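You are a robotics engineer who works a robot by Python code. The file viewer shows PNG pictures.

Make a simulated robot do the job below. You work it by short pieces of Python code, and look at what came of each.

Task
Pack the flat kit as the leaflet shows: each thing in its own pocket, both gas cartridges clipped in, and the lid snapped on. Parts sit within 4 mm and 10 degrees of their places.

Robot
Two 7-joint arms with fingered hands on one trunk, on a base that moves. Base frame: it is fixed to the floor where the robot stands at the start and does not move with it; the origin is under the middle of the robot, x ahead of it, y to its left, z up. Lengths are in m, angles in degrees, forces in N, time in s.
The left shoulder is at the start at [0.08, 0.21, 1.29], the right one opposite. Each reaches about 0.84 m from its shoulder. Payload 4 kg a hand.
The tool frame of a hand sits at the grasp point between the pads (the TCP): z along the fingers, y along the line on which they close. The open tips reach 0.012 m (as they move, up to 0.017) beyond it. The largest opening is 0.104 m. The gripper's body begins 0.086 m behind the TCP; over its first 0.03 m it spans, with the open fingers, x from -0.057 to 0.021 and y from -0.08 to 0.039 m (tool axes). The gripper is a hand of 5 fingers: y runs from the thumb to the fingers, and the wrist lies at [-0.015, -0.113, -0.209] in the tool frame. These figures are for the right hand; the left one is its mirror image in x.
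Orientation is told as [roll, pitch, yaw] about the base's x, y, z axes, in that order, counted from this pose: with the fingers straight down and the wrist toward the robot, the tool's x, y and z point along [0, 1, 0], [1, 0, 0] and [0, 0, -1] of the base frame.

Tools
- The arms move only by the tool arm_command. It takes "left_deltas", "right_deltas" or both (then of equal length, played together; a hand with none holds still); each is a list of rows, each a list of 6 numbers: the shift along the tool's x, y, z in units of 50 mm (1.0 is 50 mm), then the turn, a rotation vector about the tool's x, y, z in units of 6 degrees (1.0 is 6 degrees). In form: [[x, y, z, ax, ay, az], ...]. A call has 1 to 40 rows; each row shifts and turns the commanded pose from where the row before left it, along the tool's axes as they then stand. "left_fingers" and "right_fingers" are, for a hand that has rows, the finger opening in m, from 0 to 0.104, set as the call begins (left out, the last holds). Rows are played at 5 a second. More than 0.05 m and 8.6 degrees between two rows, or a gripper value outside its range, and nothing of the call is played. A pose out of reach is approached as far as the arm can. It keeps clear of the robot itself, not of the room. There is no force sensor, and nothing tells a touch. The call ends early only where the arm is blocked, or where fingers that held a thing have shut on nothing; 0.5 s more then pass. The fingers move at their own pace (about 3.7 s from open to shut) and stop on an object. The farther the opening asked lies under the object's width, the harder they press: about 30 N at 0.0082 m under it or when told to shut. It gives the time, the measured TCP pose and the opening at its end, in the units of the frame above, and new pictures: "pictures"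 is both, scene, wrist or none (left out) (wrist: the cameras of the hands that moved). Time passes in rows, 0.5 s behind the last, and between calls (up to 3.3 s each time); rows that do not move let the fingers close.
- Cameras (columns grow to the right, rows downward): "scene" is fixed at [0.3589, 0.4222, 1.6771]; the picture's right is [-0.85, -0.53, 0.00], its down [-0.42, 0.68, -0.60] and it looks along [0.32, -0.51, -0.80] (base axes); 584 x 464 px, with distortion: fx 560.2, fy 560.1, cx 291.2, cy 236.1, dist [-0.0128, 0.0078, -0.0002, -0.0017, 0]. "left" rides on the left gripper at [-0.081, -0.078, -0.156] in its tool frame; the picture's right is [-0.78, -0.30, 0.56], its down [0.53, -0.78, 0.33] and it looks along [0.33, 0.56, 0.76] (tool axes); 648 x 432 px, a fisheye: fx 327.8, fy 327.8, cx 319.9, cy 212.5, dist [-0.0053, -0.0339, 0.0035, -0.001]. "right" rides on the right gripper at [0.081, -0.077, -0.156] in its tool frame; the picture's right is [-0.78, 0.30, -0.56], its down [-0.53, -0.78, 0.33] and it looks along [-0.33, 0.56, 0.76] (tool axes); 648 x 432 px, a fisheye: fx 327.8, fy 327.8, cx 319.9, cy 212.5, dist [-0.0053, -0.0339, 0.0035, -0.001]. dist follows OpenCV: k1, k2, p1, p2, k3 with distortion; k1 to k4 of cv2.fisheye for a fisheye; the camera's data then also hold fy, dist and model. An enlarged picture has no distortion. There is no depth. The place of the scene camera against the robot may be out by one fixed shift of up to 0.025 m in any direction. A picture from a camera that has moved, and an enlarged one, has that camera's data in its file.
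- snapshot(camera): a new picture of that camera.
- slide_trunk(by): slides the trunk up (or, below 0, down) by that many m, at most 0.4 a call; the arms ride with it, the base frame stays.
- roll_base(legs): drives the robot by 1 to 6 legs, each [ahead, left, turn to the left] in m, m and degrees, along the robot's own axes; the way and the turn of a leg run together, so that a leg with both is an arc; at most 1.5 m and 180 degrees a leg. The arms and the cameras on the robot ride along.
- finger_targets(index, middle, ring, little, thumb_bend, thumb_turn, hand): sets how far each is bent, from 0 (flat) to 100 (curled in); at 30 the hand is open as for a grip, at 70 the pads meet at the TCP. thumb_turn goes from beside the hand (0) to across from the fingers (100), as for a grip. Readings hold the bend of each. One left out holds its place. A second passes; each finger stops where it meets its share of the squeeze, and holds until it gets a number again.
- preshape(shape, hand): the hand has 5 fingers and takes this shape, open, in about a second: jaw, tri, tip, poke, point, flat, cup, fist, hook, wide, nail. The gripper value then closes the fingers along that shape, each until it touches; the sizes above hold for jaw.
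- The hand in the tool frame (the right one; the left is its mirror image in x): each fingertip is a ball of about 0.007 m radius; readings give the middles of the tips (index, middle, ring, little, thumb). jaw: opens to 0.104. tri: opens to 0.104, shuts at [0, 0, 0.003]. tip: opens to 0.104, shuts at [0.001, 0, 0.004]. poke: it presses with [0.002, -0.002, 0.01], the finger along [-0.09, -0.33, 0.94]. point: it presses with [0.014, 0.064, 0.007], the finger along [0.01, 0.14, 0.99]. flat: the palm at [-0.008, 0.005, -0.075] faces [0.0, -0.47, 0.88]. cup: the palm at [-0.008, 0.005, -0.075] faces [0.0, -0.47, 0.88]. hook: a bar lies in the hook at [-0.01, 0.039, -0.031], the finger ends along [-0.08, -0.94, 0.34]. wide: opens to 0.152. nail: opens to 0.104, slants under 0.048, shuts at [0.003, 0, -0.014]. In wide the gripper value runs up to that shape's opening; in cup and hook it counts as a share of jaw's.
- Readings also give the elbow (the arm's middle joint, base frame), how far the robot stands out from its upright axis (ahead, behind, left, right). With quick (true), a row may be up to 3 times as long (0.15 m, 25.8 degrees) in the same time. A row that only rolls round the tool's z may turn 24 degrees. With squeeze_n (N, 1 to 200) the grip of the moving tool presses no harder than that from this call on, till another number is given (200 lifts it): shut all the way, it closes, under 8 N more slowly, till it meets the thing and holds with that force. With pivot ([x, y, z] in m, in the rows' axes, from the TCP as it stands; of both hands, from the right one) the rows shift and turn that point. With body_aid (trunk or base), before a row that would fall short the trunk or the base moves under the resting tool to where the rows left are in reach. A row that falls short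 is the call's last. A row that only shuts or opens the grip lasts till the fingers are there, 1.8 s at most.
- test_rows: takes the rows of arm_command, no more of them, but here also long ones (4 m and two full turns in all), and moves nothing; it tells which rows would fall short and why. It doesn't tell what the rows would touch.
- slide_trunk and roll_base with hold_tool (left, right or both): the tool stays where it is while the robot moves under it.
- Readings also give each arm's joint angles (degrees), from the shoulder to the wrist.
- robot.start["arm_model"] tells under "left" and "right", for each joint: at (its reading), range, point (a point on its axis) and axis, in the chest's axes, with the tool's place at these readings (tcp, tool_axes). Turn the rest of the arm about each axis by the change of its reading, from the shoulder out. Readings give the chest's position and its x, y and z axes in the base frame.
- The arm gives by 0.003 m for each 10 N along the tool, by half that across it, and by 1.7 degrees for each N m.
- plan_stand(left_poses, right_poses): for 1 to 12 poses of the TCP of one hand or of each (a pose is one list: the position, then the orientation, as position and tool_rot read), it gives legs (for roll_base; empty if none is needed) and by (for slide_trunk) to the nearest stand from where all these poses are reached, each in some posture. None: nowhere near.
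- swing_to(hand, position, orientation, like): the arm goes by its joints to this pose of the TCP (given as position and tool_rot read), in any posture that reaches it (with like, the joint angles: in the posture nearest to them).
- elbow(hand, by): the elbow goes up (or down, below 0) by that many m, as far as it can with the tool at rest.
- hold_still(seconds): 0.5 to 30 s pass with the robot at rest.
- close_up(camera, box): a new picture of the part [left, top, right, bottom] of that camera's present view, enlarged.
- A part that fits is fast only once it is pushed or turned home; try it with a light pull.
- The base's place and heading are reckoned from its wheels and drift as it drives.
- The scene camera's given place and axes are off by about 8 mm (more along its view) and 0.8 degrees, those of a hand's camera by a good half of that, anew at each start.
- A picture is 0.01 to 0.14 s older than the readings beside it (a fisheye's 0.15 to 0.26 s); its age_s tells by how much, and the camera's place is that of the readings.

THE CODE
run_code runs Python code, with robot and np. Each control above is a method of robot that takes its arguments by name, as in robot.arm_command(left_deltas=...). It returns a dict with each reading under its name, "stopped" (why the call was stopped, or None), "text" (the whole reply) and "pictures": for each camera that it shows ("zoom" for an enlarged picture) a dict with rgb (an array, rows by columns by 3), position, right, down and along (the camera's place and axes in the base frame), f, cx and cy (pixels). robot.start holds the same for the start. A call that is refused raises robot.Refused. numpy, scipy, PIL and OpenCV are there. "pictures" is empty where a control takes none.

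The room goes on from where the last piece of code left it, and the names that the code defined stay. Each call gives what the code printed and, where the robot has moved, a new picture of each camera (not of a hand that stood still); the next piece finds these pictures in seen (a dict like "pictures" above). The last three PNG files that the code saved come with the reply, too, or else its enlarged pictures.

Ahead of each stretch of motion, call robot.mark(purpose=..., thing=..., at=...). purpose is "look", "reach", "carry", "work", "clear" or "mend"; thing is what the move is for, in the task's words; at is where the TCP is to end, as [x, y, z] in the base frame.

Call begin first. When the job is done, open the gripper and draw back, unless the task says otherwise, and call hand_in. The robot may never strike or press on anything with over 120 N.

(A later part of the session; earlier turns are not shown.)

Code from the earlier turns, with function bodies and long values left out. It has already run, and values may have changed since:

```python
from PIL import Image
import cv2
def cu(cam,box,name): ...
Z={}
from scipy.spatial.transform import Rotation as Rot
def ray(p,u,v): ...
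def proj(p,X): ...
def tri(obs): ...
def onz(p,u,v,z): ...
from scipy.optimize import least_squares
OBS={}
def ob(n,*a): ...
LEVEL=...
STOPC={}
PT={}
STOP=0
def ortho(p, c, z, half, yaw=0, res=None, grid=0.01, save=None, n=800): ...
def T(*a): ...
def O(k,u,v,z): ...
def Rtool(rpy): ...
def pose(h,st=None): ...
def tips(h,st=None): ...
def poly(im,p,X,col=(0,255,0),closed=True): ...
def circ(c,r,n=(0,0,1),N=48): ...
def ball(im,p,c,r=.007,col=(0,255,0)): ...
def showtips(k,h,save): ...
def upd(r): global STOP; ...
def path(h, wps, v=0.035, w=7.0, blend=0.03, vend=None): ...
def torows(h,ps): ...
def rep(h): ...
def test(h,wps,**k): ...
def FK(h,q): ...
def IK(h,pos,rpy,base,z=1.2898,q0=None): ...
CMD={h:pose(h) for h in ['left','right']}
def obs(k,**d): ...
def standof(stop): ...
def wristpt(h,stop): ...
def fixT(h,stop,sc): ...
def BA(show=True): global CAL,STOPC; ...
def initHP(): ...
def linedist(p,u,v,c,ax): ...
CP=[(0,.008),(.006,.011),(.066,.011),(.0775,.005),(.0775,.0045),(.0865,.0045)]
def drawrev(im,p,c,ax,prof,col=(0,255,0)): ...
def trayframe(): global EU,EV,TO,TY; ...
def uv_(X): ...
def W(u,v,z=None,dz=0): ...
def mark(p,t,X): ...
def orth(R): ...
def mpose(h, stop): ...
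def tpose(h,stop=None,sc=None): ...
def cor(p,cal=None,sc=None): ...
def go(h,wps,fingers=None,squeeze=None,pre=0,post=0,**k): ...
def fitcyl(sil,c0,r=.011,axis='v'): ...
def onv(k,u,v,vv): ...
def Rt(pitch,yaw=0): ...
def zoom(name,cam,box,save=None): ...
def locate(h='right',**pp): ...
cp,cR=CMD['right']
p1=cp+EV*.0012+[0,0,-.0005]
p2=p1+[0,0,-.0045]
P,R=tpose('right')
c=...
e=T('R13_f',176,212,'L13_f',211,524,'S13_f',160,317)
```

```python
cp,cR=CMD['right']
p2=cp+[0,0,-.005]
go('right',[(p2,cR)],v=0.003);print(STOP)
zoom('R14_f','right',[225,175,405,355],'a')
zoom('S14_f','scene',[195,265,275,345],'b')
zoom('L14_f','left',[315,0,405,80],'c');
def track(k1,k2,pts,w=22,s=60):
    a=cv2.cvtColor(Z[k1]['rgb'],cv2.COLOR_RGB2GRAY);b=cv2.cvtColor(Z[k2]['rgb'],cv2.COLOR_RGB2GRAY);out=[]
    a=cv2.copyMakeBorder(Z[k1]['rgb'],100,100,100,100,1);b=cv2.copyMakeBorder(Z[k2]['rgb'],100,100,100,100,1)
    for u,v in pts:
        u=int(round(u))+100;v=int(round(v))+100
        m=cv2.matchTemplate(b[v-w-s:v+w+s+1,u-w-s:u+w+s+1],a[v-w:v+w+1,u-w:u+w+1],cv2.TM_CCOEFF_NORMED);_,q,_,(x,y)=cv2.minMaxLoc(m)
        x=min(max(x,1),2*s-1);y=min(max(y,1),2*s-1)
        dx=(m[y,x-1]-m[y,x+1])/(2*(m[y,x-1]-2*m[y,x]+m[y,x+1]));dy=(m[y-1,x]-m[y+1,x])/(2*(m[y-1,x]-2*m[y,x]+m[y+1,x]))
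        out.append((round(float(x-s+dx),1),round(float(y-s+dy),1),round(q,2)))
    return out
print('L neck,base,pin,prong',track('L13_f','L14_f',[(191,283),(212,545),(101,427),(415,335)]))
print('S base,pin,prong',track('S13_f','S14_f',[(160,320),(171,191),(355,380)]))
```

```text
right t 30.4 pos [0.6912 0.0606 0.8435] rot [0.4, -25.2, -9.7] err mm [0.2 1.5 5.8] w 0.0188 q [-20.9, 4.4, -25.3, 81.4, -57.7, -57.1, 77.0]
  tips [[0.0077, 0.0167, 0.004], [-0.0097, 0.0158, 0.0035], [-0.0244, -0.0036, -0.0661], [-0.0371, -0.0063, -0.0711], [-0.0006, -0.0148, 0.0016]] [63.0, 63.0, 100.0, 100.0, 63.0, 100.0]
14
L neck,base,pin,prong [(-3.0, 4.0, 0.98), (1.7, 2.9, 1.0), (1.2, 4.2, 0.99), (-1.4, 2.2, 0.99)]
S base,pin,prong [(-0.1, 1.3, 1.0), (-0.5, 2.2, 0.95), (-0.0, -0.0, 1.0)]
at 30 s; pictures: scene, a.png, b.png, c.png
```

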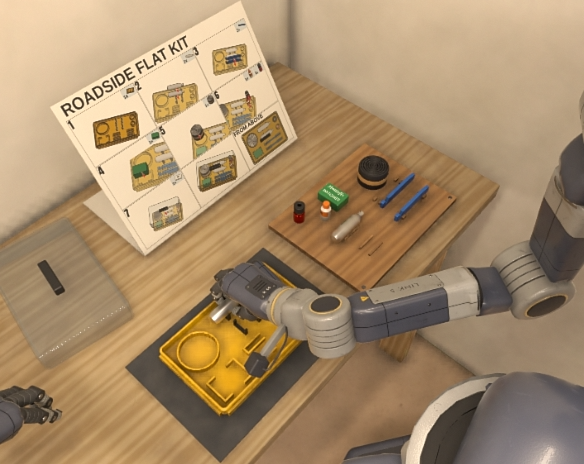

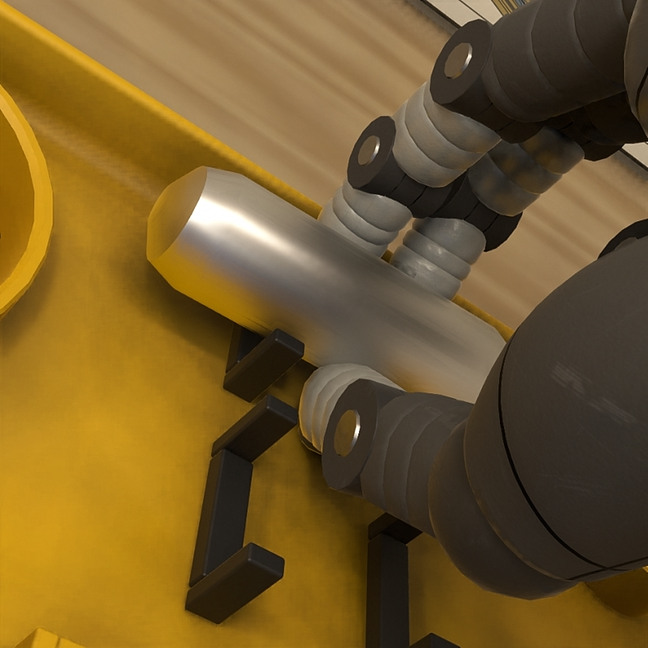

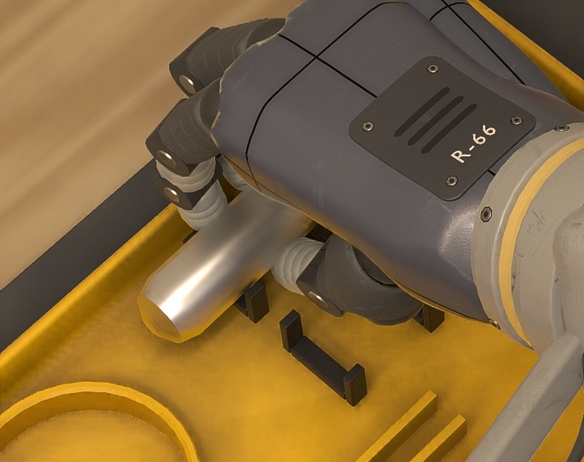

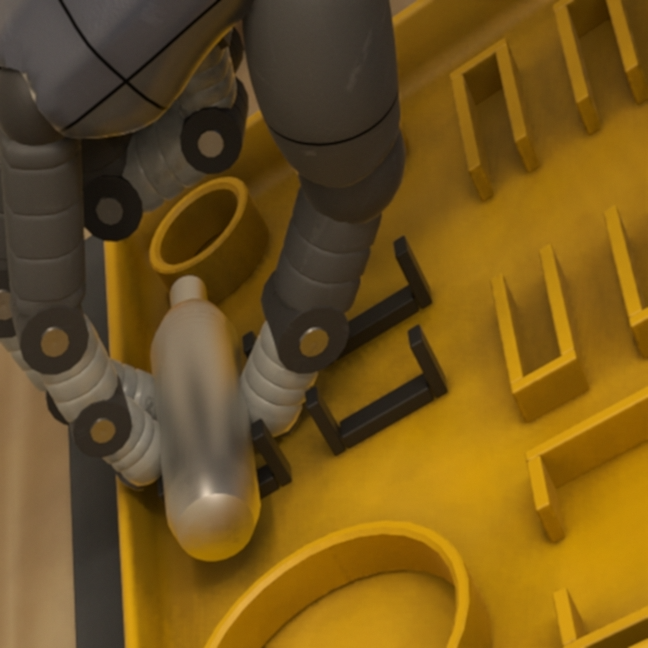

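```python
cp,cR=CMD['right']
p2=np.array([cp[0],cp[1],0.8485])
mark('work','first gas cartridge',p2)
go('right',[(p2,cR)],v=0.004);print(STOP)
zoom('R15_f','right',[225,175,405,355],'a')
zoom('S15_f','scene',[195,265,275,345],'b')
zoom('L15_f','left',[315,0,405,80],'c');
for k in ['12','14','15']:
    print(k,'L neck,base,pin,prong',track('L13_f','L%s_f'%k,[(191,283),(212,545),(101,427),(415,335)]))
    print(k,'S base,pin,prong',track('S13_f','S%s_f'%k,[(160,320),(171,191),(355,380)]))
```

```text
right t 31.8 pos [0.6929 0.058  0.8473] rot [-0.4, -25.1, -9.7] err mm [ 1.9 -1.1 -1.2] w 0.0182 q [-21.2, 4.8, -25.5, 81.8, -57.4, -58.7, 76.2]
  tips [[0.0086, 0.0151, 0.0035], [-0.0089, 0.0152, 0.0029], [-0.0244, -0.0036, -0.0661], [-0.0371, -0.0063, -0.0711], [0.0012, -0.0158, 0.003]] [64.0, 65.0, 100.0, 100.0, 63.0, 100.0]
15
12 L neck,base,pin,prong [(-4.9, -14.1, 0.81), (-4.6, -13.5, 0.99), (-6.1, -14.1, 0.99), (0.8, -1.2, 1.0)]
12 S base,pin,prong [(3.2, -8.0, 1.0), (3.4, -8.2, 0.89), (-0.0, 0.0, 1.0)]
14 L neck,base,pin,prong [(-3.0, 4.0, 0.98), (1.7, 2.9, 1.0), (1.2, 4.2, 0.99), (-1.4, 2.2, 0.99)]
14 S base,pin,prong [(-0.1, 1.3, 1.0), (-0.5, 2.2, 0.95), (-0.0, -0.0, 1.0)]
15 L neck,base,pin,prong [(6.3, -6.5, 0.91), (-5.0, -2.4, 0.99), (-2.6, -4.9, 0.99), (1.3, -1.8, 1.0)]
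15 S base,pin,prong [(-5.0, -5.9, 0.99), (-0.3, -4.9, 0.87), (-0.0, 0.0, 1.0)]
at 32 s; pictures: scene, a.png, b.png, c.png
```

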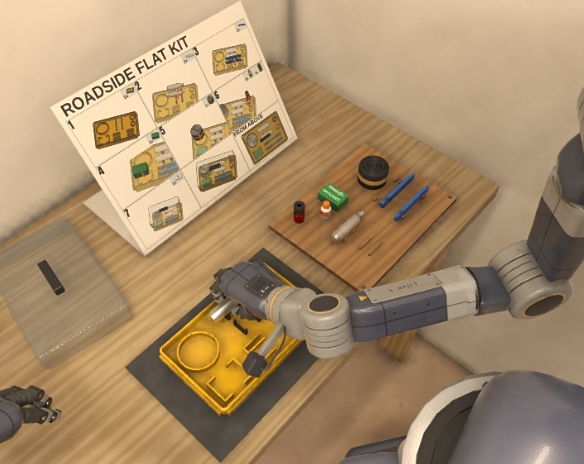

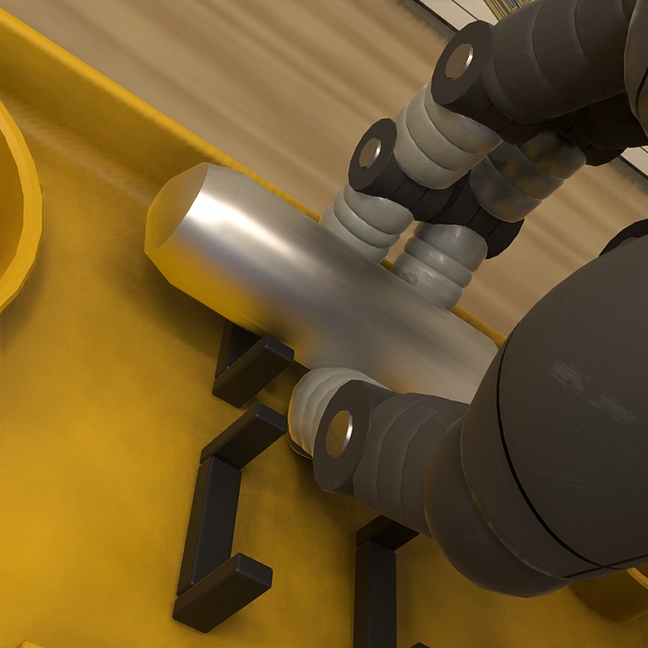

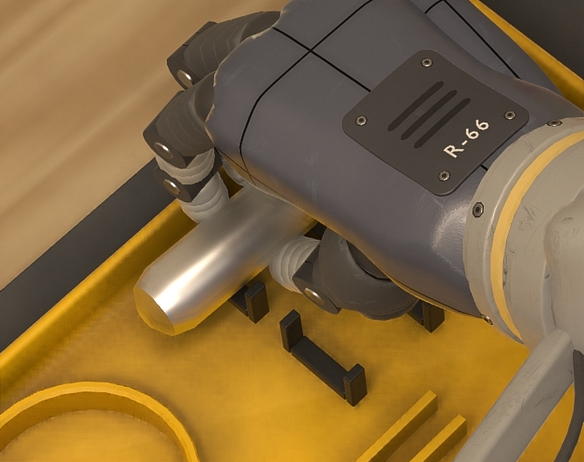

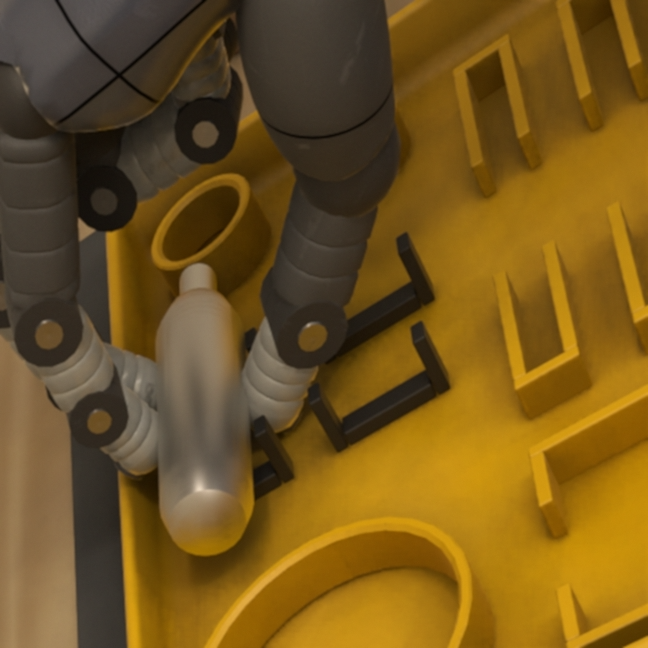

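```python
locate(R15_f=dict(c1LN=(279,346),c2LF=(272,415),c2LN=(255,565)))
P,R=tpose('right')
c,a=fitcyl({'R15_f':[(260,184),(315,219),(480,335),(200,301),(245,331),(300,366)],'L15_f':[(156,340),(158,420),(160,495),(251,460),(253,500)],'S15_f':[(162,255),(185,236),(225,302),(257,274)]},P)
print(uv_(c),R.T@(c-P))
e=T('R15_f',176,208,'L15_f',206,522,'S15_f',155,311);print(uv_(e[0]),e[1])
ims=[]
for k in('R15_f','L15_f','S15_f'):
    p=cor(Z[k]);im=p['rgb'].copy();drawrev(im,p,W(20,41,dz=-.5),-EV,CP);Image.fromarray(im).save(k[0]+'.png')
```

```text
locate res [ 0.6  0.8 -0.3 -1.3 -0.2  0.4] tcp [19.6  0.4  1.1] rot [-0.01  0.   -0.04]
res [-0.   0.4  0.1 -0.   0.2  0.2 -0.2 -0.4 -0.6  0.2  0.2  0.3  0.3 -0.4 -0.6 -0.2 -0. ] yaw,pitch [-2.0649 -0.3883]
[20.3975  0.4048  1.6187] [ 0.      0.0009 -0.0001]
[22.2635 40.5784  1.21  ] [0.2 0.2 0.3]
at 32 s; pictures: R.png, L.png, S.png
```

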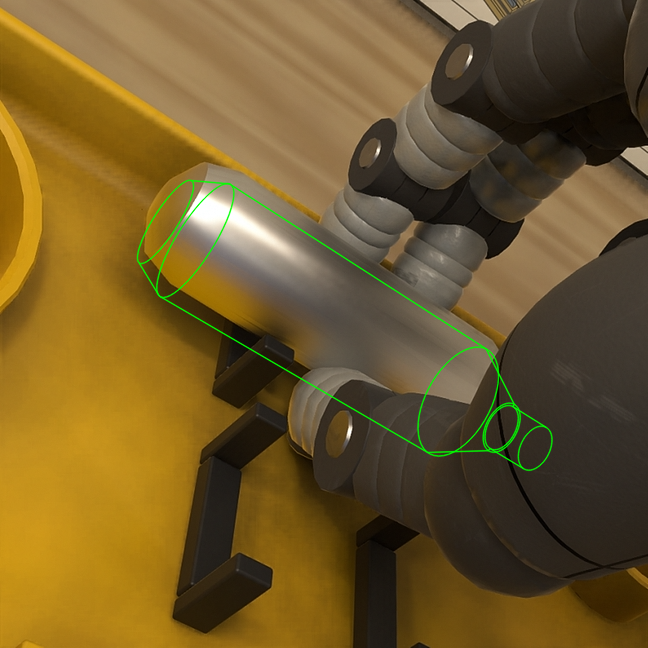

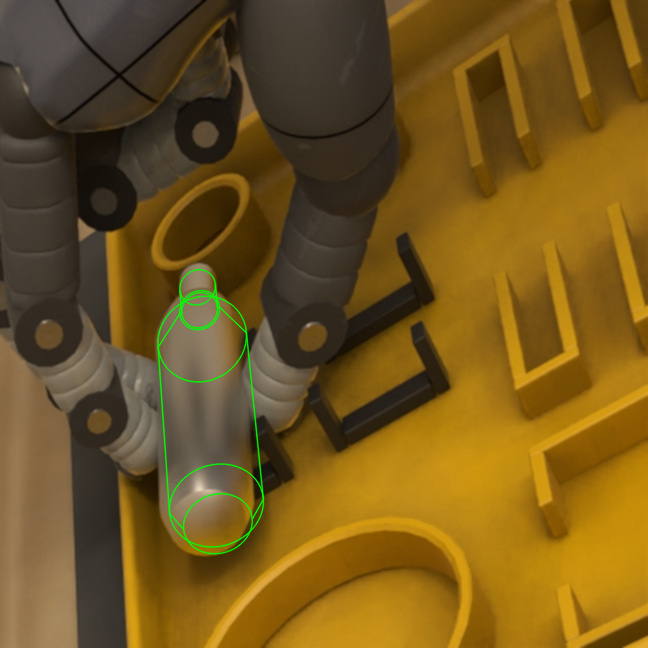

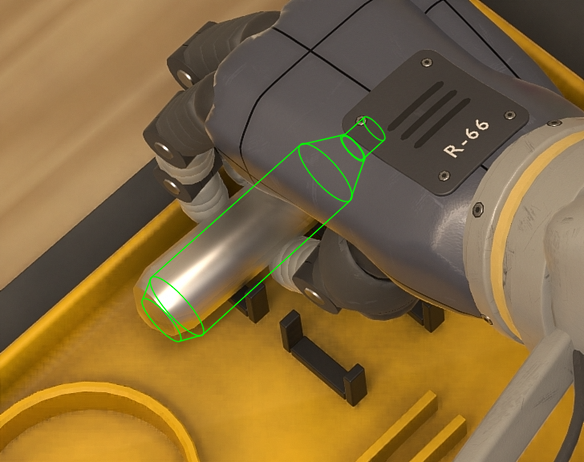

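```python
cp,cR=CMD['right']
p1=cp+[0,0,.002]-EU*.0015
p2=p1-cR[:,2]*.014
p3=W(19.5,0.5,z=0.871)
mark('work','first gas cartridge',p3)
ps=[(cp+(p1-cp)*.5,cR),(p1,cR),(p1,cR)]
rows=torows('right',ps);CMD['right']=ps[-1]
ps=path('right',[(p2,cR),(p3,Rt(-12))],v=0.006,w=5,blend=.005);rows+=torows('right',ps)
upd(robot.arm_command(right_deltas=rows,right_fingers=0.027));CMD['right']=ps[-1];rep('right');print(STOP)
def look3(tag=None):
    tag=tag or str(STOP)
    zoom('R%s_f'%tag,'right',[225,175,405,355],'a');zoom('S%s_f'%tag,'scene',[195,265,275,345],'b');zoom('L%s_f'%tag,'left',[315,0,405,80],'c')
look3()
for k in ['16']:
    print(k,'L neck,base,prong',track('L13_f','L%s_f'%k,[(191,283),(212,545),(415,335)]))
    print(k,'S base,prong',track('S13_f','S%s_f'%k,[(160,320),(355,380)]))
```

```text
right t 34.4 pos [0.6932 0.0578 0.8711] rot [0.0, -12.0, -9.4] err mm [ 0.8 -1.   0.1] w 0.029 q [-19.4, 10.3, -22.7, 88.3, -35.7, -67.8, 57.0]
  tips [[0.0081, 0.0214, 0.0037], [-0.0094, 0.0213, 0.0034], [-0.0253, -0.0075, -0.0543], [-0.0356, -0.0081, -0.0618], [-0.0006, -0.0209, 0.0023]] [60.0, 60.0, 95.0, 96.0, 59.0, 100.0]
16
16 L neck,base,prong [(10.0, 47.1, 0.68), (2.6, 2.3, 1.0), (0.8, -1.5, 0.99)]
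16 S base,prong [(1.6, 0.3, 0.99), (-29.0, 50.6, 0.53)]
at 34 s; pictures: scene, right, a.png, b.png, c.png
```

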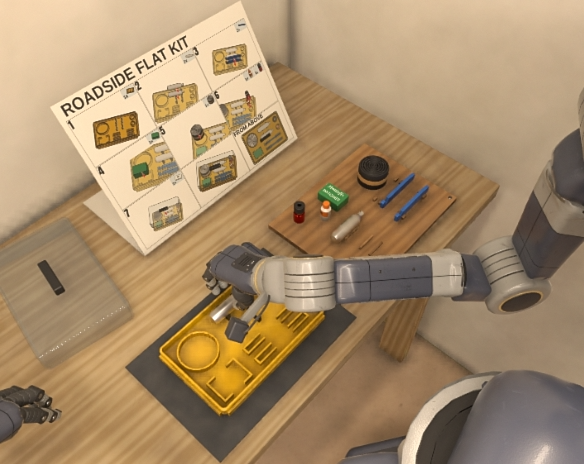

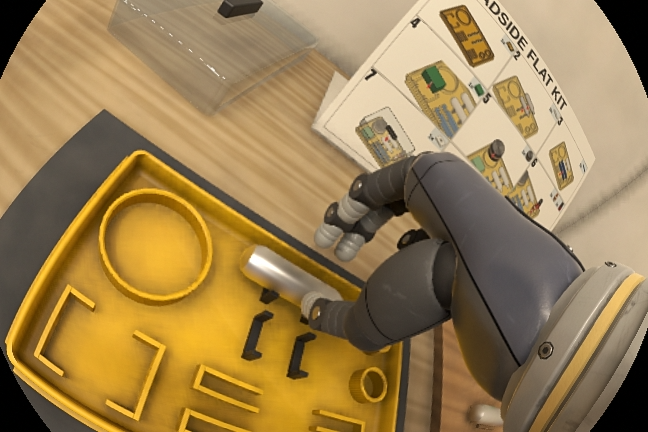

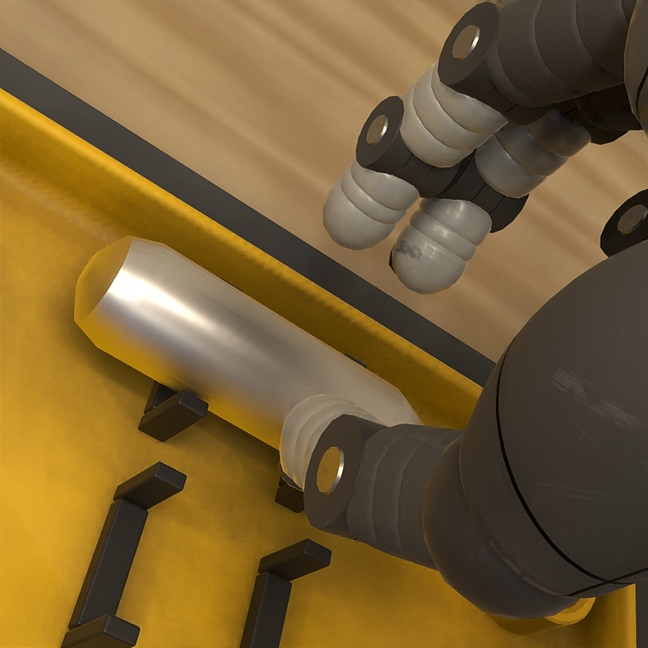

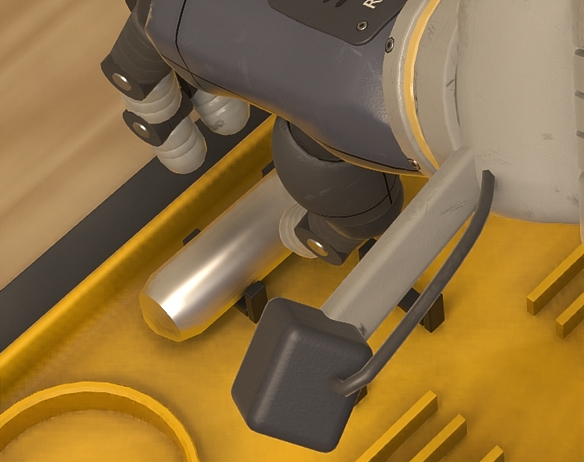

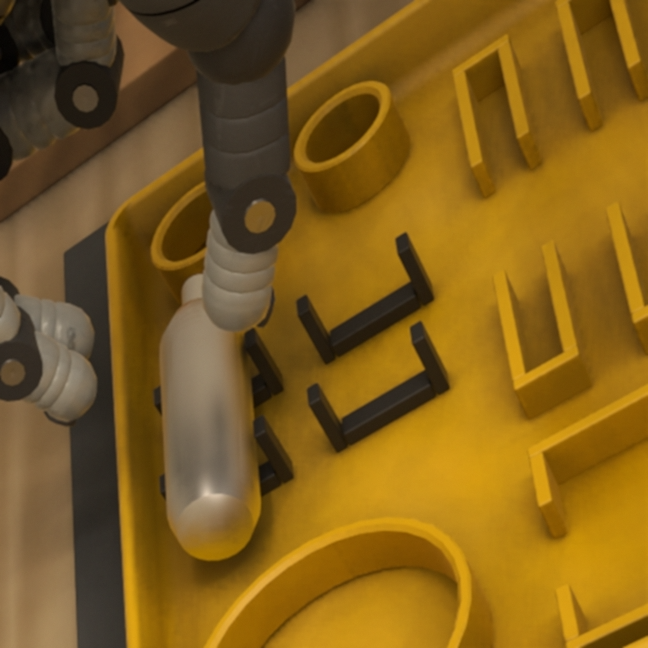

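```python
locate(R16_f=dict(c1LN=(194,402),c2LF=(172,474),c2LN=(122,628),c2RF=(318,550)))
c,a=fitcyl({'R16_f':[(180,255),(250,299),(330,349),(120,361),(220,415),(260,437)],'L16_f':[(160,355),(163,430),(167,505),(255,445),(260,505)],'S16_f':[(168,259),(220,214),(227,308),(270,268)]},W(20,0))
print(uv_(c))
# tips touch the top with the TCP about 17.5 mm over the axis
p=W(19.3,0.5,dz=17.5-10)
go('right',[(p,Rt(-12))],fingers=0.0,squeeze=30,pre=6,v=0.004,post=1);print(STOP)
look3()
print('L base,prong',track('L16_f','L17_f',[(212,545),(415,335)]),'S base',track('S16_f','S17_f',[(160,320),(100,390)]))
```

```text
locate res [ 0.4  0.4 -0.7 -0.4  0.1 -0.3  0.2  0.4] tcp [20.4  0.3 24.6] rot [ 0.03 -0.   -0.03]
res [ 0.  -0.1 -0.1  0.2 -0.3 -0.4 -0.4 -0.2 -0.2  0.1  0.1 -0.  -0.1 -0.1 -0.5 -0.1 -0. ] yaw,pitch [-0.5686 -0.413 ]
[21.9326 -0.     -3.7683]
right t 38.7 pos [0.6904 0.0596 0.8613] rot [0.2, -12.2, -9.4] err mm [-1.8  0.8  7.7] w 0.0004 q [-19.6, 10.1, -22.7, 86.5, -36.3, -66.3, 58.5]
  tips [[0.0067, 0.0059, 0.004], [-0.0097, -0.001, 0.0009], [-0.0254, -0.0037, -0.0648], [-0.0372, -0.0052, -0.0693], [0.0017, 0.0015, 0.0012]] [70.0, 73.0, 100.0, 100.0, 75.0, 100.0]
17
L base,prong [(-5.7, 10.4, 1.0), (-7.5, 10.6, 0.99)] S base [(-1.0, -0.1, 1.0), (0.7, -0.2, 0.98)]
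at 39 s; pictures: scene, right, a.png, b.png, c.png
```

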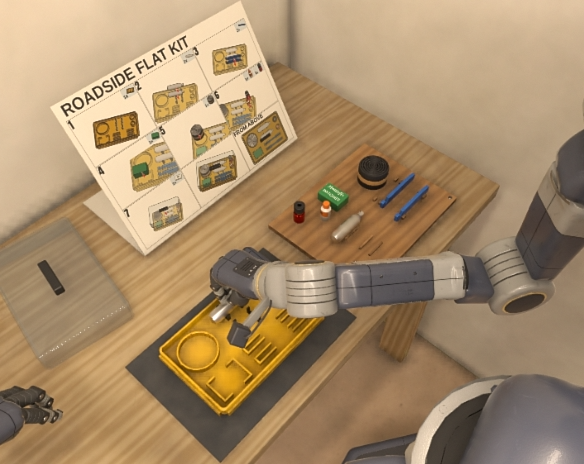

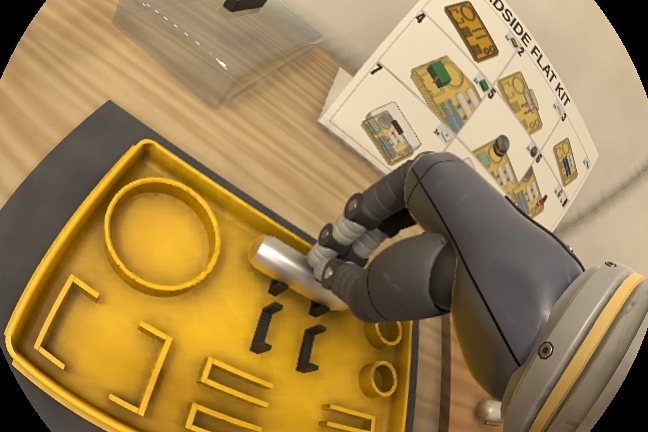

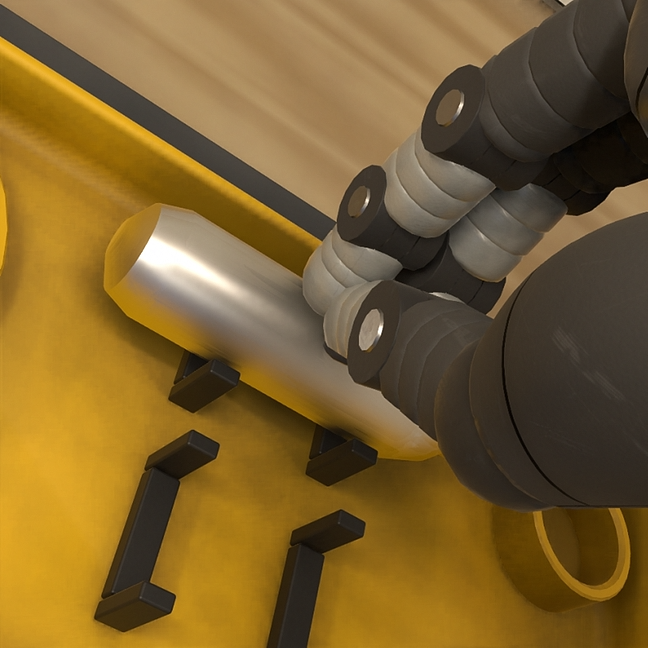

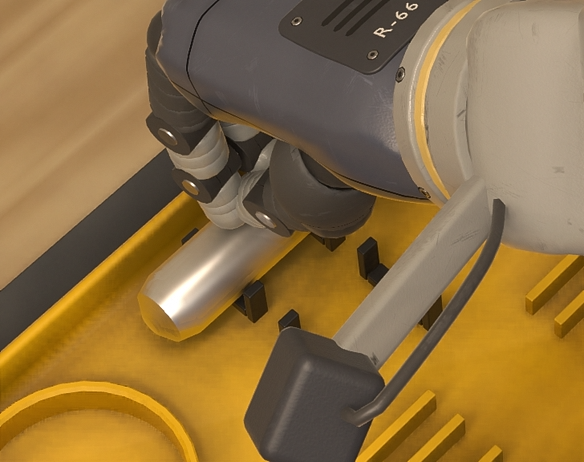

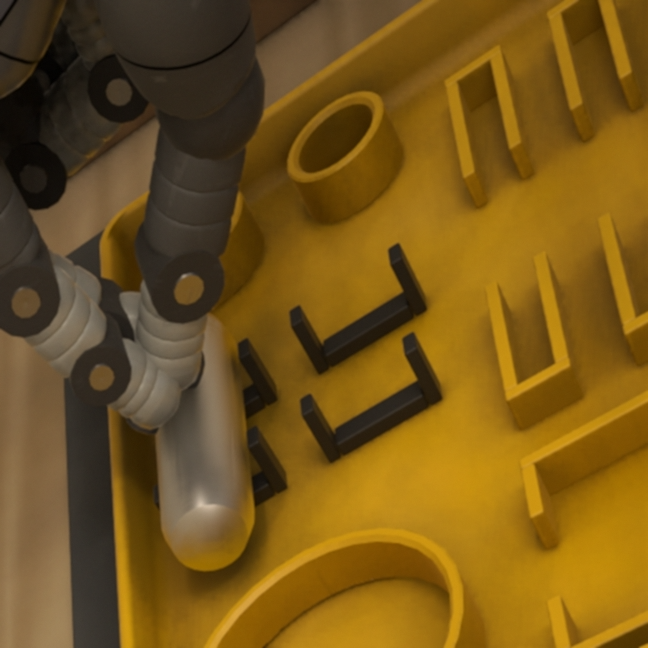

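```python
gp=np.array([.6905,.0591,.848]);cR=Rt(-25,-.3)
mark('work','first gas cartridge',gp)
go('right',[(W(17,0.5,dz=21),Rt(-17))],v=0.008)
go('right',[(gp-cR[:,2]*.014,cR),(gp,cR)],fingers=0.026,pre=3,v=0.006,w=4,blend=.004)
zoom('Sa_f','scene',[195,265,275,345]);zoom('La_f','left',[315,0,405,80])
go('right',[],fingers=0.0,squeeze=12,post=1);print(STOP)
look3()
for k in ['a',str(STOP)]: print('L base,prong',track('L16_f','L%s_f'%k,[(212,545),(415,335)]),'S base',track('S16_f','S%s_f'%k,[(160,320),(100,390)]))
```

```text
right t 40.0 pos [0.6921 0.0591 0.8673] rot [-0.2, -16.8, -9.3] err mm [ 2.2 -0.1  0.2] w 0.0004 q [-20.3, 7.7, -23.8, 87.6, -43.1, -64.4, 62.6]
  tips [[0.0079, 0.0045, 0.0026], [-0.0097, -0.0069, -0.0037], [-0.0248, -0.0038, -0.0666], [-0.0364, -0.0046, -0.0722], [0.001, 0.0076, -0.0036]] [71.0, 75.0, 100.0, 100.0, 75.0, 100.0]
right t 42.9 pos [0.6917 0.059  0.8481] rot [0.0, -25.0, -9.8] err mm [ 1.2 -0.1  0.1] w 0.0251 q [-21.4, 4.7, -25.3, 82.2, -57.3, -58.8, 76.3]
  tips [[0.0094, 0.0197, 0.0035], [-0.0088, 0.0197, 0.0041], [-0.0251, -0.0068, -0.0552], [-0.0364, -0.0084, -0.0618], [-0.0001, -0.0216, 0.0035]] [59.0, 60.0, 95.0, 96.0, 61.0, 100.0]
right t 44.0 pos [0.6918 0.0596 0.8467] rot [-0.1, -24.9, -9.9] err mm [ 1.3  0.5 -1.3] w 0.0181 q [-21.4, 4.6, -25.3, 82.0, -57.4, -58.7, 76.4]
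  tips [[0.0083, 0.0163, 0.0043], [-0.0087, 0.0158, 0.0026], [-0.0248, -0.0075, -0.0598], [-0.0359, -0.0079, -0.0653], [0.001, -0.0153, 0.0023]] [63.0, 64.0, 98.0, 99.0, 64.0, 100.0]
20
L base,prong [(-0.0, 0.4, 1.0), (-1.7, 1.6, 0.99)] S base [(-1.6, 0.6, 0.99), (1.3, -0.3, 0.97)]
L base,prong [(-0.4, 0.1, 1.0), (-2.1, 1.3, 0.99)] S base [(-1.6, 0.6, 0.99), (1.3, -0.3, 0.97)]
at 44 s; pictures: scene, right, a.png, b.png, c.png
```

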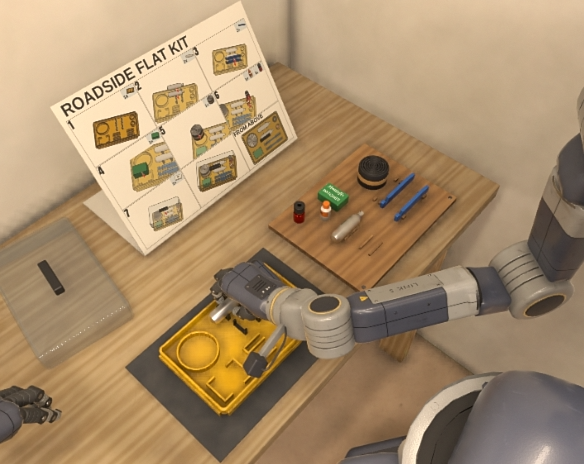

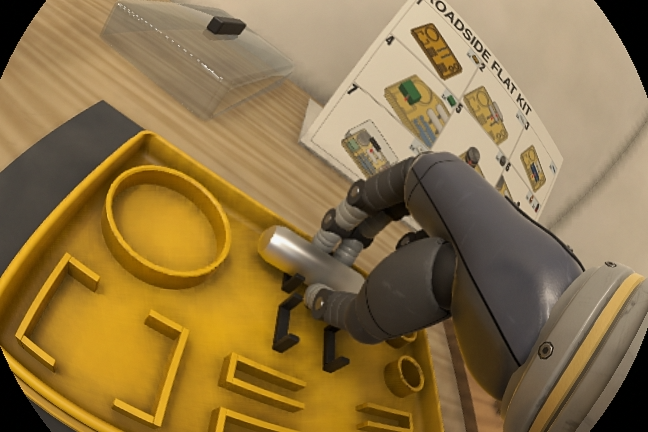

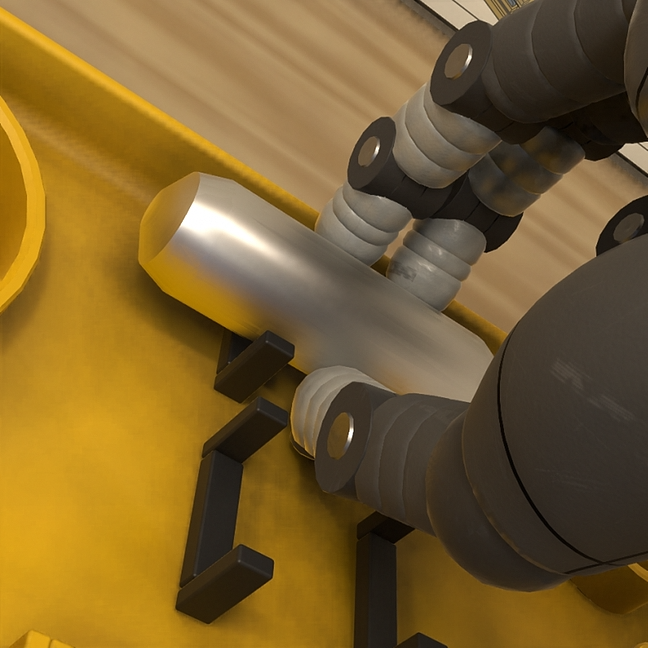

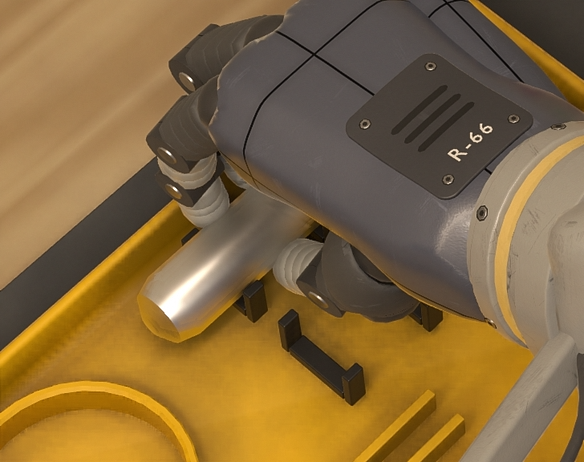

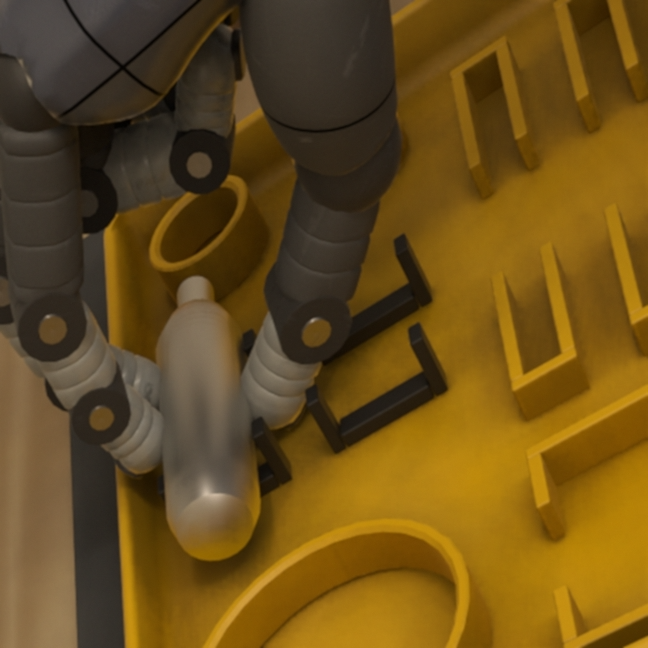

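```python
go('right',[(gp+[0,0,.003],cR)],v=0.003);print(STOP)
look3()
k=str(STOP)
print('L base,neck,prongs',track('L20_f','L%s_f'%k,[(212,545),(195,290),(415,335),(275,465),(115,260)]))
print('S base,ring,prongs',track('S20_f','S%s_f'%k,[(160,320),(100,390),(255,300),(355,380)]))
print('R base,prongs',track('R20_f','R%s_f'%k,[(175,200),(270,350),(250,570)]))
```

```text
right t 45.0 pos [0.691  0.0581 0.8487] rot [-0.1, -24.9, -10.0] err mm [ 0.5 -1.  -2.3] w 0.0168 q [-21.4, 4.5, -25.3, 82.6, -57.2, -58.9, 75.9]
  tips [[0.0083, 0.0163, 0.0043], [-0.0087, 0.0158, 0.0026], [-0.025, -0.0061, -0.0653], [-0.0374, -0.006, -0.07], [0.001, -0.0153, 0.0023]] [64.0, 64.0, 100.0, 100.0, 64.0, 100.0]
21
L base,neck,prongs [(-5.9, -6.2, 1.0), (-4.6, -7.2, 0.99), (-4.1, -3.7, 1.0), (-5.6, -5.7, 0.99), (-4.0, 4.5, 1.0)]
S base,ring,prongs [(1.4, -7.3, 0.99), (-1.3, -7.8, 0.98), (1.6, -6.8, 0.97), (0.9, -4.8, 0.99)]
R base,prongs [(0.9, 1.8, 1.0), (-0.3, 2.6, 0.97), (-4.0, 4.2, 0.99)]
at 45 s; pictures: scene, a.png, b.png, c.png
```

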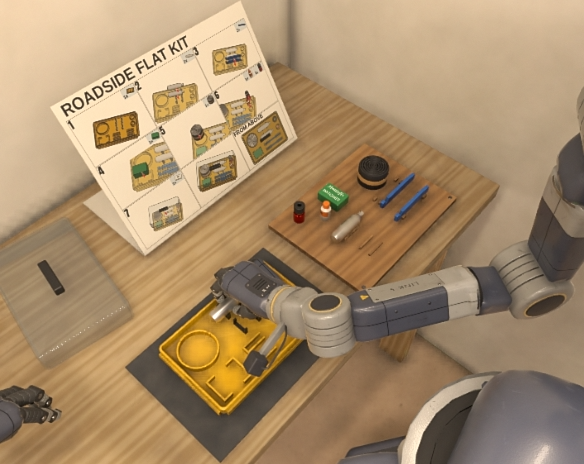

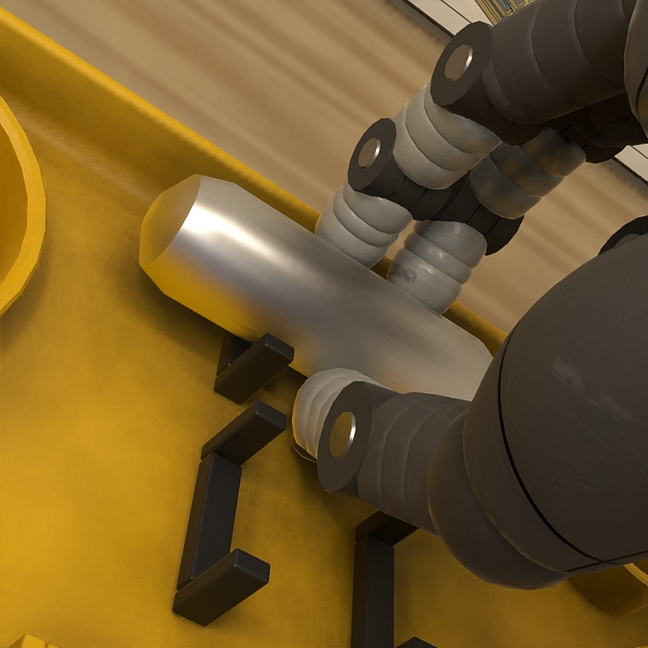

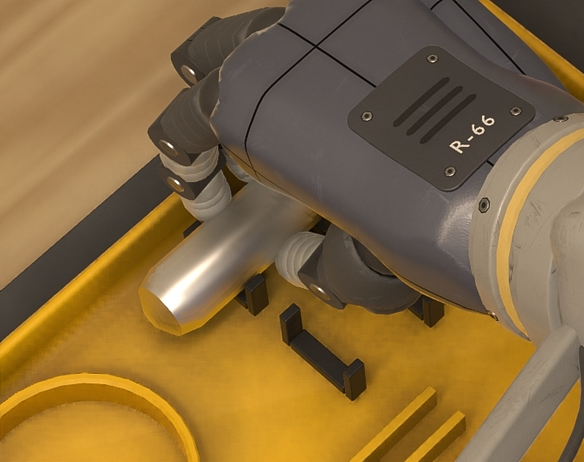

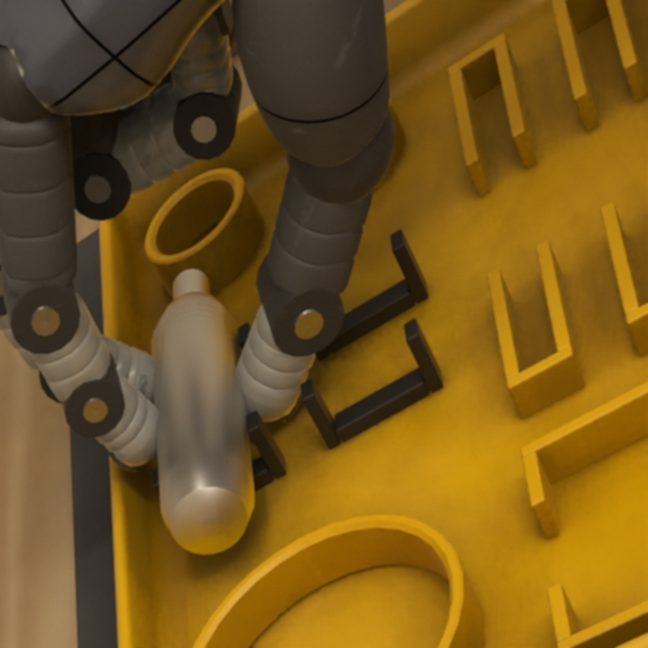

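```python
print({n:uv_(PT[n]).round(1) for n in['neck1','neck2','glue','infl','tube','boxNL','screwL','boardNL','boardFL']})
go('right',[(gp,cR)],v=0.003)
n1=uv_(PT['neck1']);g2=W(n1[0],n1[1]+44,z=0.8485)
mark('clear','first gas cartridge',gp+[0,0,.05])
p1=gp+[0,0,.001]-EU*.001
ps=[(p1,cR),(p1,cR)];rows=torows('right',ps);CMD['right']=ps[-1]
ps=path('right',[(p1-cR[:,2]*.03,cR)],v=0.012);rows+=torows('right',ps)
upd(robot.arm_command(right_deltas=rows,right_fingers=0.026));CMD['right']=ps[-1];rep('right')
mark('reach','second gas cartridge',g2)
go('right',[(W(-10,-40,z=.905),Rt(-20)),(g2+[0,0,.06]-EU*.012,Rt(-7)),(g2+[0,0,.027]-EU*.003,Rt(-7))],fingers=0.031,v=0.035);print(STOP)
zoom('R%d_f'%STOP,'right',[225,175,405,355],'a');zoom('R%d_b'%STOP,'right',[70,60,380,350],'b');zoom('S%d_t'%STOP,'scene',[140,250,330,430],'c');
```

```text
{'neck1': array([ -23.6, -307.3,    2.2]), 'neck2': array([ -78.6, -307.3,    2.7]), 'glue': array([  26.7, -258.1,   32. ]), 'infl': array([  61.2, -221.6,   31.9]), 'tube': array([  20.1, -397.4,   30.4]), 'boxNL': array([  19.6, -284.6,   10.1]), 'screwL': array([-122.9, -183.4,  -10.9]), 'boardNL': array([-133.6, -173.8,   -9. ]), 'boardFL': array([  95.6, -173.6,  -11. ])}
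right t 45.7 pos [0.6913 0.0591 0.8472] rot [-0.1, -24.9, -9.9] err mm [ 0.8  0.  -0.8] w 0.0168 q [-21.4, 4.6, -25.3, 82.1, -57.4, -58.7, 76.3]
  tips [[0.0083, 0.0163, 0.0043], [-0.0087, 0.0158, 0.0026], [-0.0245, -0.005, -0.065], [-0.0367, -0.0052, -0.0705], [0.001, -0.0153, 0.0023]] [64.0, 64.0, 100.0, 100.0, 64.0, 100.0]
right t 47.4 pos [0.6778 0.0599 0.8767] rot [-0.1, -24.9, -9.9] err mm [ 0.8 -1.5  0.5] w 0.0256 q [-22.2, 3.3, -25.9, 88.8, -55.8, -62.9, 72.0]
  tips [[0.0076, 0.02, 0.0035], [-0.0086, 0.0204, 0.0035], [-0.0247, -0.0068, -0.0561], [-0.0372, -0.0076, -0.0635], [-0.0002, -0.0206, 0.0033]] [60.0, 60.0, 95.0, 97.0, 61.0, 100.0]
right t 50.6 pos [ 0.6041 -0.1939  0.8752] rot [-0.1, -7.0, -9.5] err mm [ 1.  -0.2 -0.3] w 0.0293 q [-3.5, -18.0, 14.4, 114.7, 4.7, -53.1, -0.3]
  tips [[0.0081, 0.0233, 0.0037], [-0.0089, 0.0212, 0.0044], [-0.0254, -0.0065, -0.0552], [-0.0356, -0.0096, -0.0618], [0.0001, -0.023, 0.0028]] [58.0, 58.0, 95.0, 96.0, 59.0, 100.0]
24
at 51 s; pictures: scene, right, a.png, b.png, c.png
```

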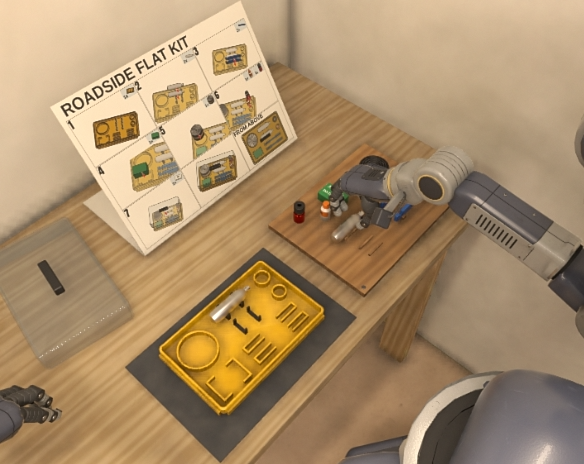

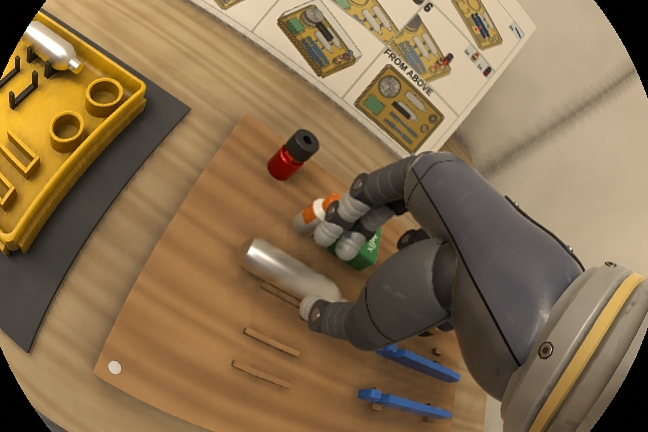

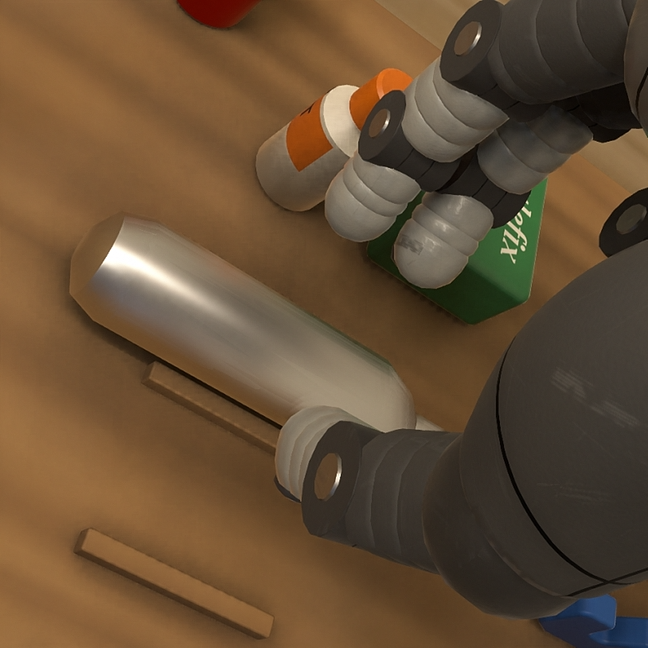

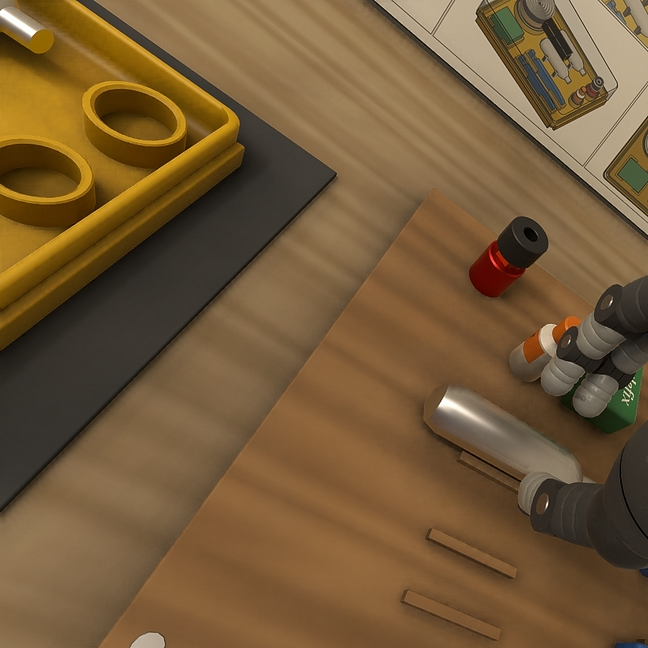

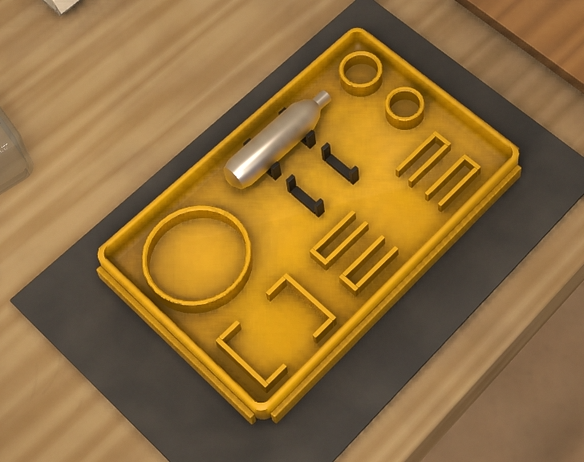

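```python
TRAYPTS=LEVEL[0]+LEVEL[1]+LEVEL[2]+['ring1','ring2']
PT0={n:PT[n].copy() for n in PT};TS=np.zeros(3)
def traymove(X,x=None):
    x=TS if x is None else x
    return Rot.from_euler('z',x[2]).apply(X-TO)+TO+EU*x[0]+EV*x[1]
def WT(u,v,z=None,dz=0): return traymove(W(u,v,z,dz))
def tuv(X): return uv_(Rot.from_euler('z',-TS[2]).apply(X-TO-EU*TS[0]-EV*TS[1])+TO)
def tracktray():
    global TS
    zoom('Sn_t1','scene',[190,325,290,415]);zoom('Sn_t3','scene',[235,255,330,340]);L=[]
    for k in('t1','t3'):
        ns=[n for n in TRAYPTS if 'S_'+k in OBS[n]]
        for n,(dx,dy,q) in zip(ns,track('S_'+k,'Sn_'+k,[OBS[n]['S_'+k] for n in ns],w=14,s=30)):
            if q>.93 and not n.startswith('ring'): L.append((cor(Z['S_'+k]),n,np.array([dx,dy])))
    f=lambda x:np.concatenate([proj(p,traymove(PT0[n],x))-proj(p,PT0[n])-d for p,n,d in L])
    s=least_squares(f,TS,x_scale=.001,loss='soft_l1',f_scale=.5);TS=s.x
    for n in TRAYPTS: PT[n]=traymove(PT0[n])
    print('tray shift',(TS[:2]*1000).round(2),np.degrees(TS[2]).round(2),'n',[n for _,n,_ in L],'maxres',np.abs(s.fun).max().round(2))
tracktray()
locate(R24_b=dict(matFR=(337,174),infl=(531,234),ring1=(134,112),boardFL=(431,190)))
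P,R=tpose('right');print('cmd',uv_(CMD['right'][0]))
c,a=fitcyl({'R24_f':[(180,234),(260,285),(340,336),(110,334),(190,378),(250,411)],'S_c':[(110,207),(160,159),(215,106),(160,281),(220,223),(270,174)],'R_c':[(370,131),(450,209),(520,277),(290,219),(370,299),(440,368)]},W(-23.6,-263,dz=1.5))
print(uv_(c));e=T('R24_f',97,255,'S_c',100,277,'R_c',268,118);print(uv_(e[0]),e[1])
```

```text
tray shift [ 0.94 -0.59] -0.29 n ['pFL', 'pNL', 'pNR', 'pFR', 'l1FL', 'l1NL', 'l2FL', 'l2NL', 'l1FR', 'l1NR', 'l2FR', 'l2NR', 'c2LF', 'c2LN', 'c2RF', 'c2RN'] maxres 0.21
locate res [-0.9 -0.7 -0.3  0.5  0.2  1.2  1.5 -1.5] tcp [ -25.8 -264.3   28.9] rot [-0.15 -0.09  0.02]
cmd [ -26.555  -263.323    29.4159]
res [ 0.2 -0.  -0.3  0.  -0.1 -0.1 -0.2 -0.   0.2 -0.1 -0.1 -0.3  1.   1.2  1.5  1.1  1.5  1.7  0.2 -0.3] yaw,pitch [ 1.8494 -3.311 ]
[ -22.5049 -263.        0.3493]
[ -23.8922 -221.4135    2.49  ] [0.6 0.2 0.6]
at 51 s; pictures: 151_zoom.png, 152_zoom.png
```

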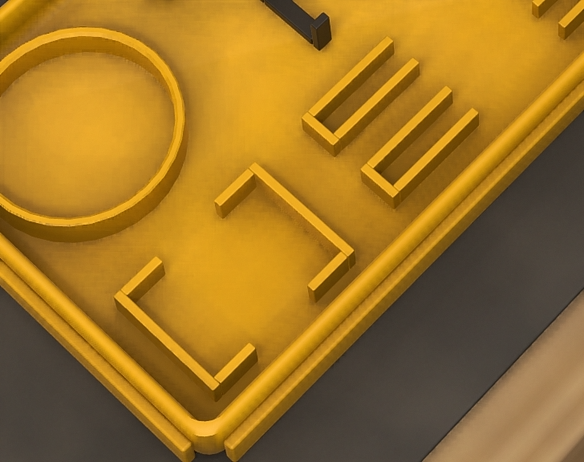

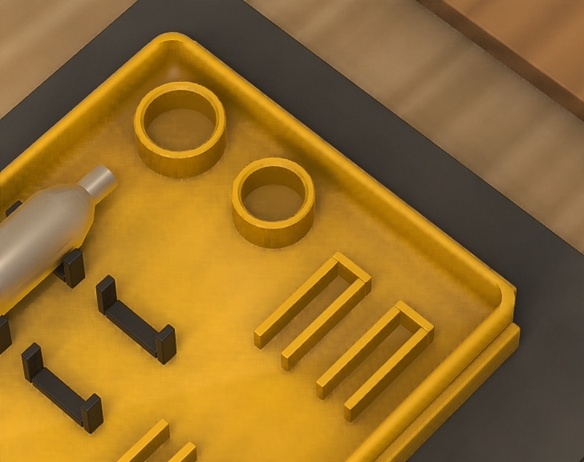

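```python
g2=W(-25.0,-261.8,z=.8483)
go('right',[(g2,Rt(-7))],v=0.008)
go('right',[],fingers=0.0,squeeze=18,post=1);print(STOP)
zoom('R%d_f'%STOP,'right',[225,175,405,355],'a');zoom('S%d_p'%STOP,'scene',[290,180,380,255],'b');
```

```text
right t 52.1 pos [ 0.606  -0.1924  0.8483] rot [-0.1, -7.0, -9.5] err mm [1.1 0.1 0. ] w 0.0294 q [-3.6, -18.5, 13.5, 109.9, 4.0, -47.8, 0.4]
  tips [[0.0081, 0.0233, 0.0037], [-0.0089, 0.0212, 0.0044], [-0.0254, -0.0065, -0.0552], [-0.0356, -0.0096, -0.0618], [0.0001, -0.023, 0.0028]] [58.0, 58.0, 95.0, 96.0, 59.0, 100.0]
right t 53.4 pos [ 0.6059 -0.1923  0.8482] rot [-0.1, -7.0, -9.5] err mm [ 1.   0.2 -0.1] w 0.0168 q [-3.6, -18.5, 13.5, 109.9, 3.9, -47.8, 0.4]
  tips [[0.0085, 0.0167, 0.0044], [-0.0087, 0.0159, 0.0047], [-0.0254, -0.007, -0.0593], [-0.0365, -0.0079, -0.066], [0.0002, -0.0142, 0.0032]] [62.0, 63.0, 99.0, 99.0, 65.0, 100.0]
26
at 53 s; pictures: scene, right, a.png, b.png
```

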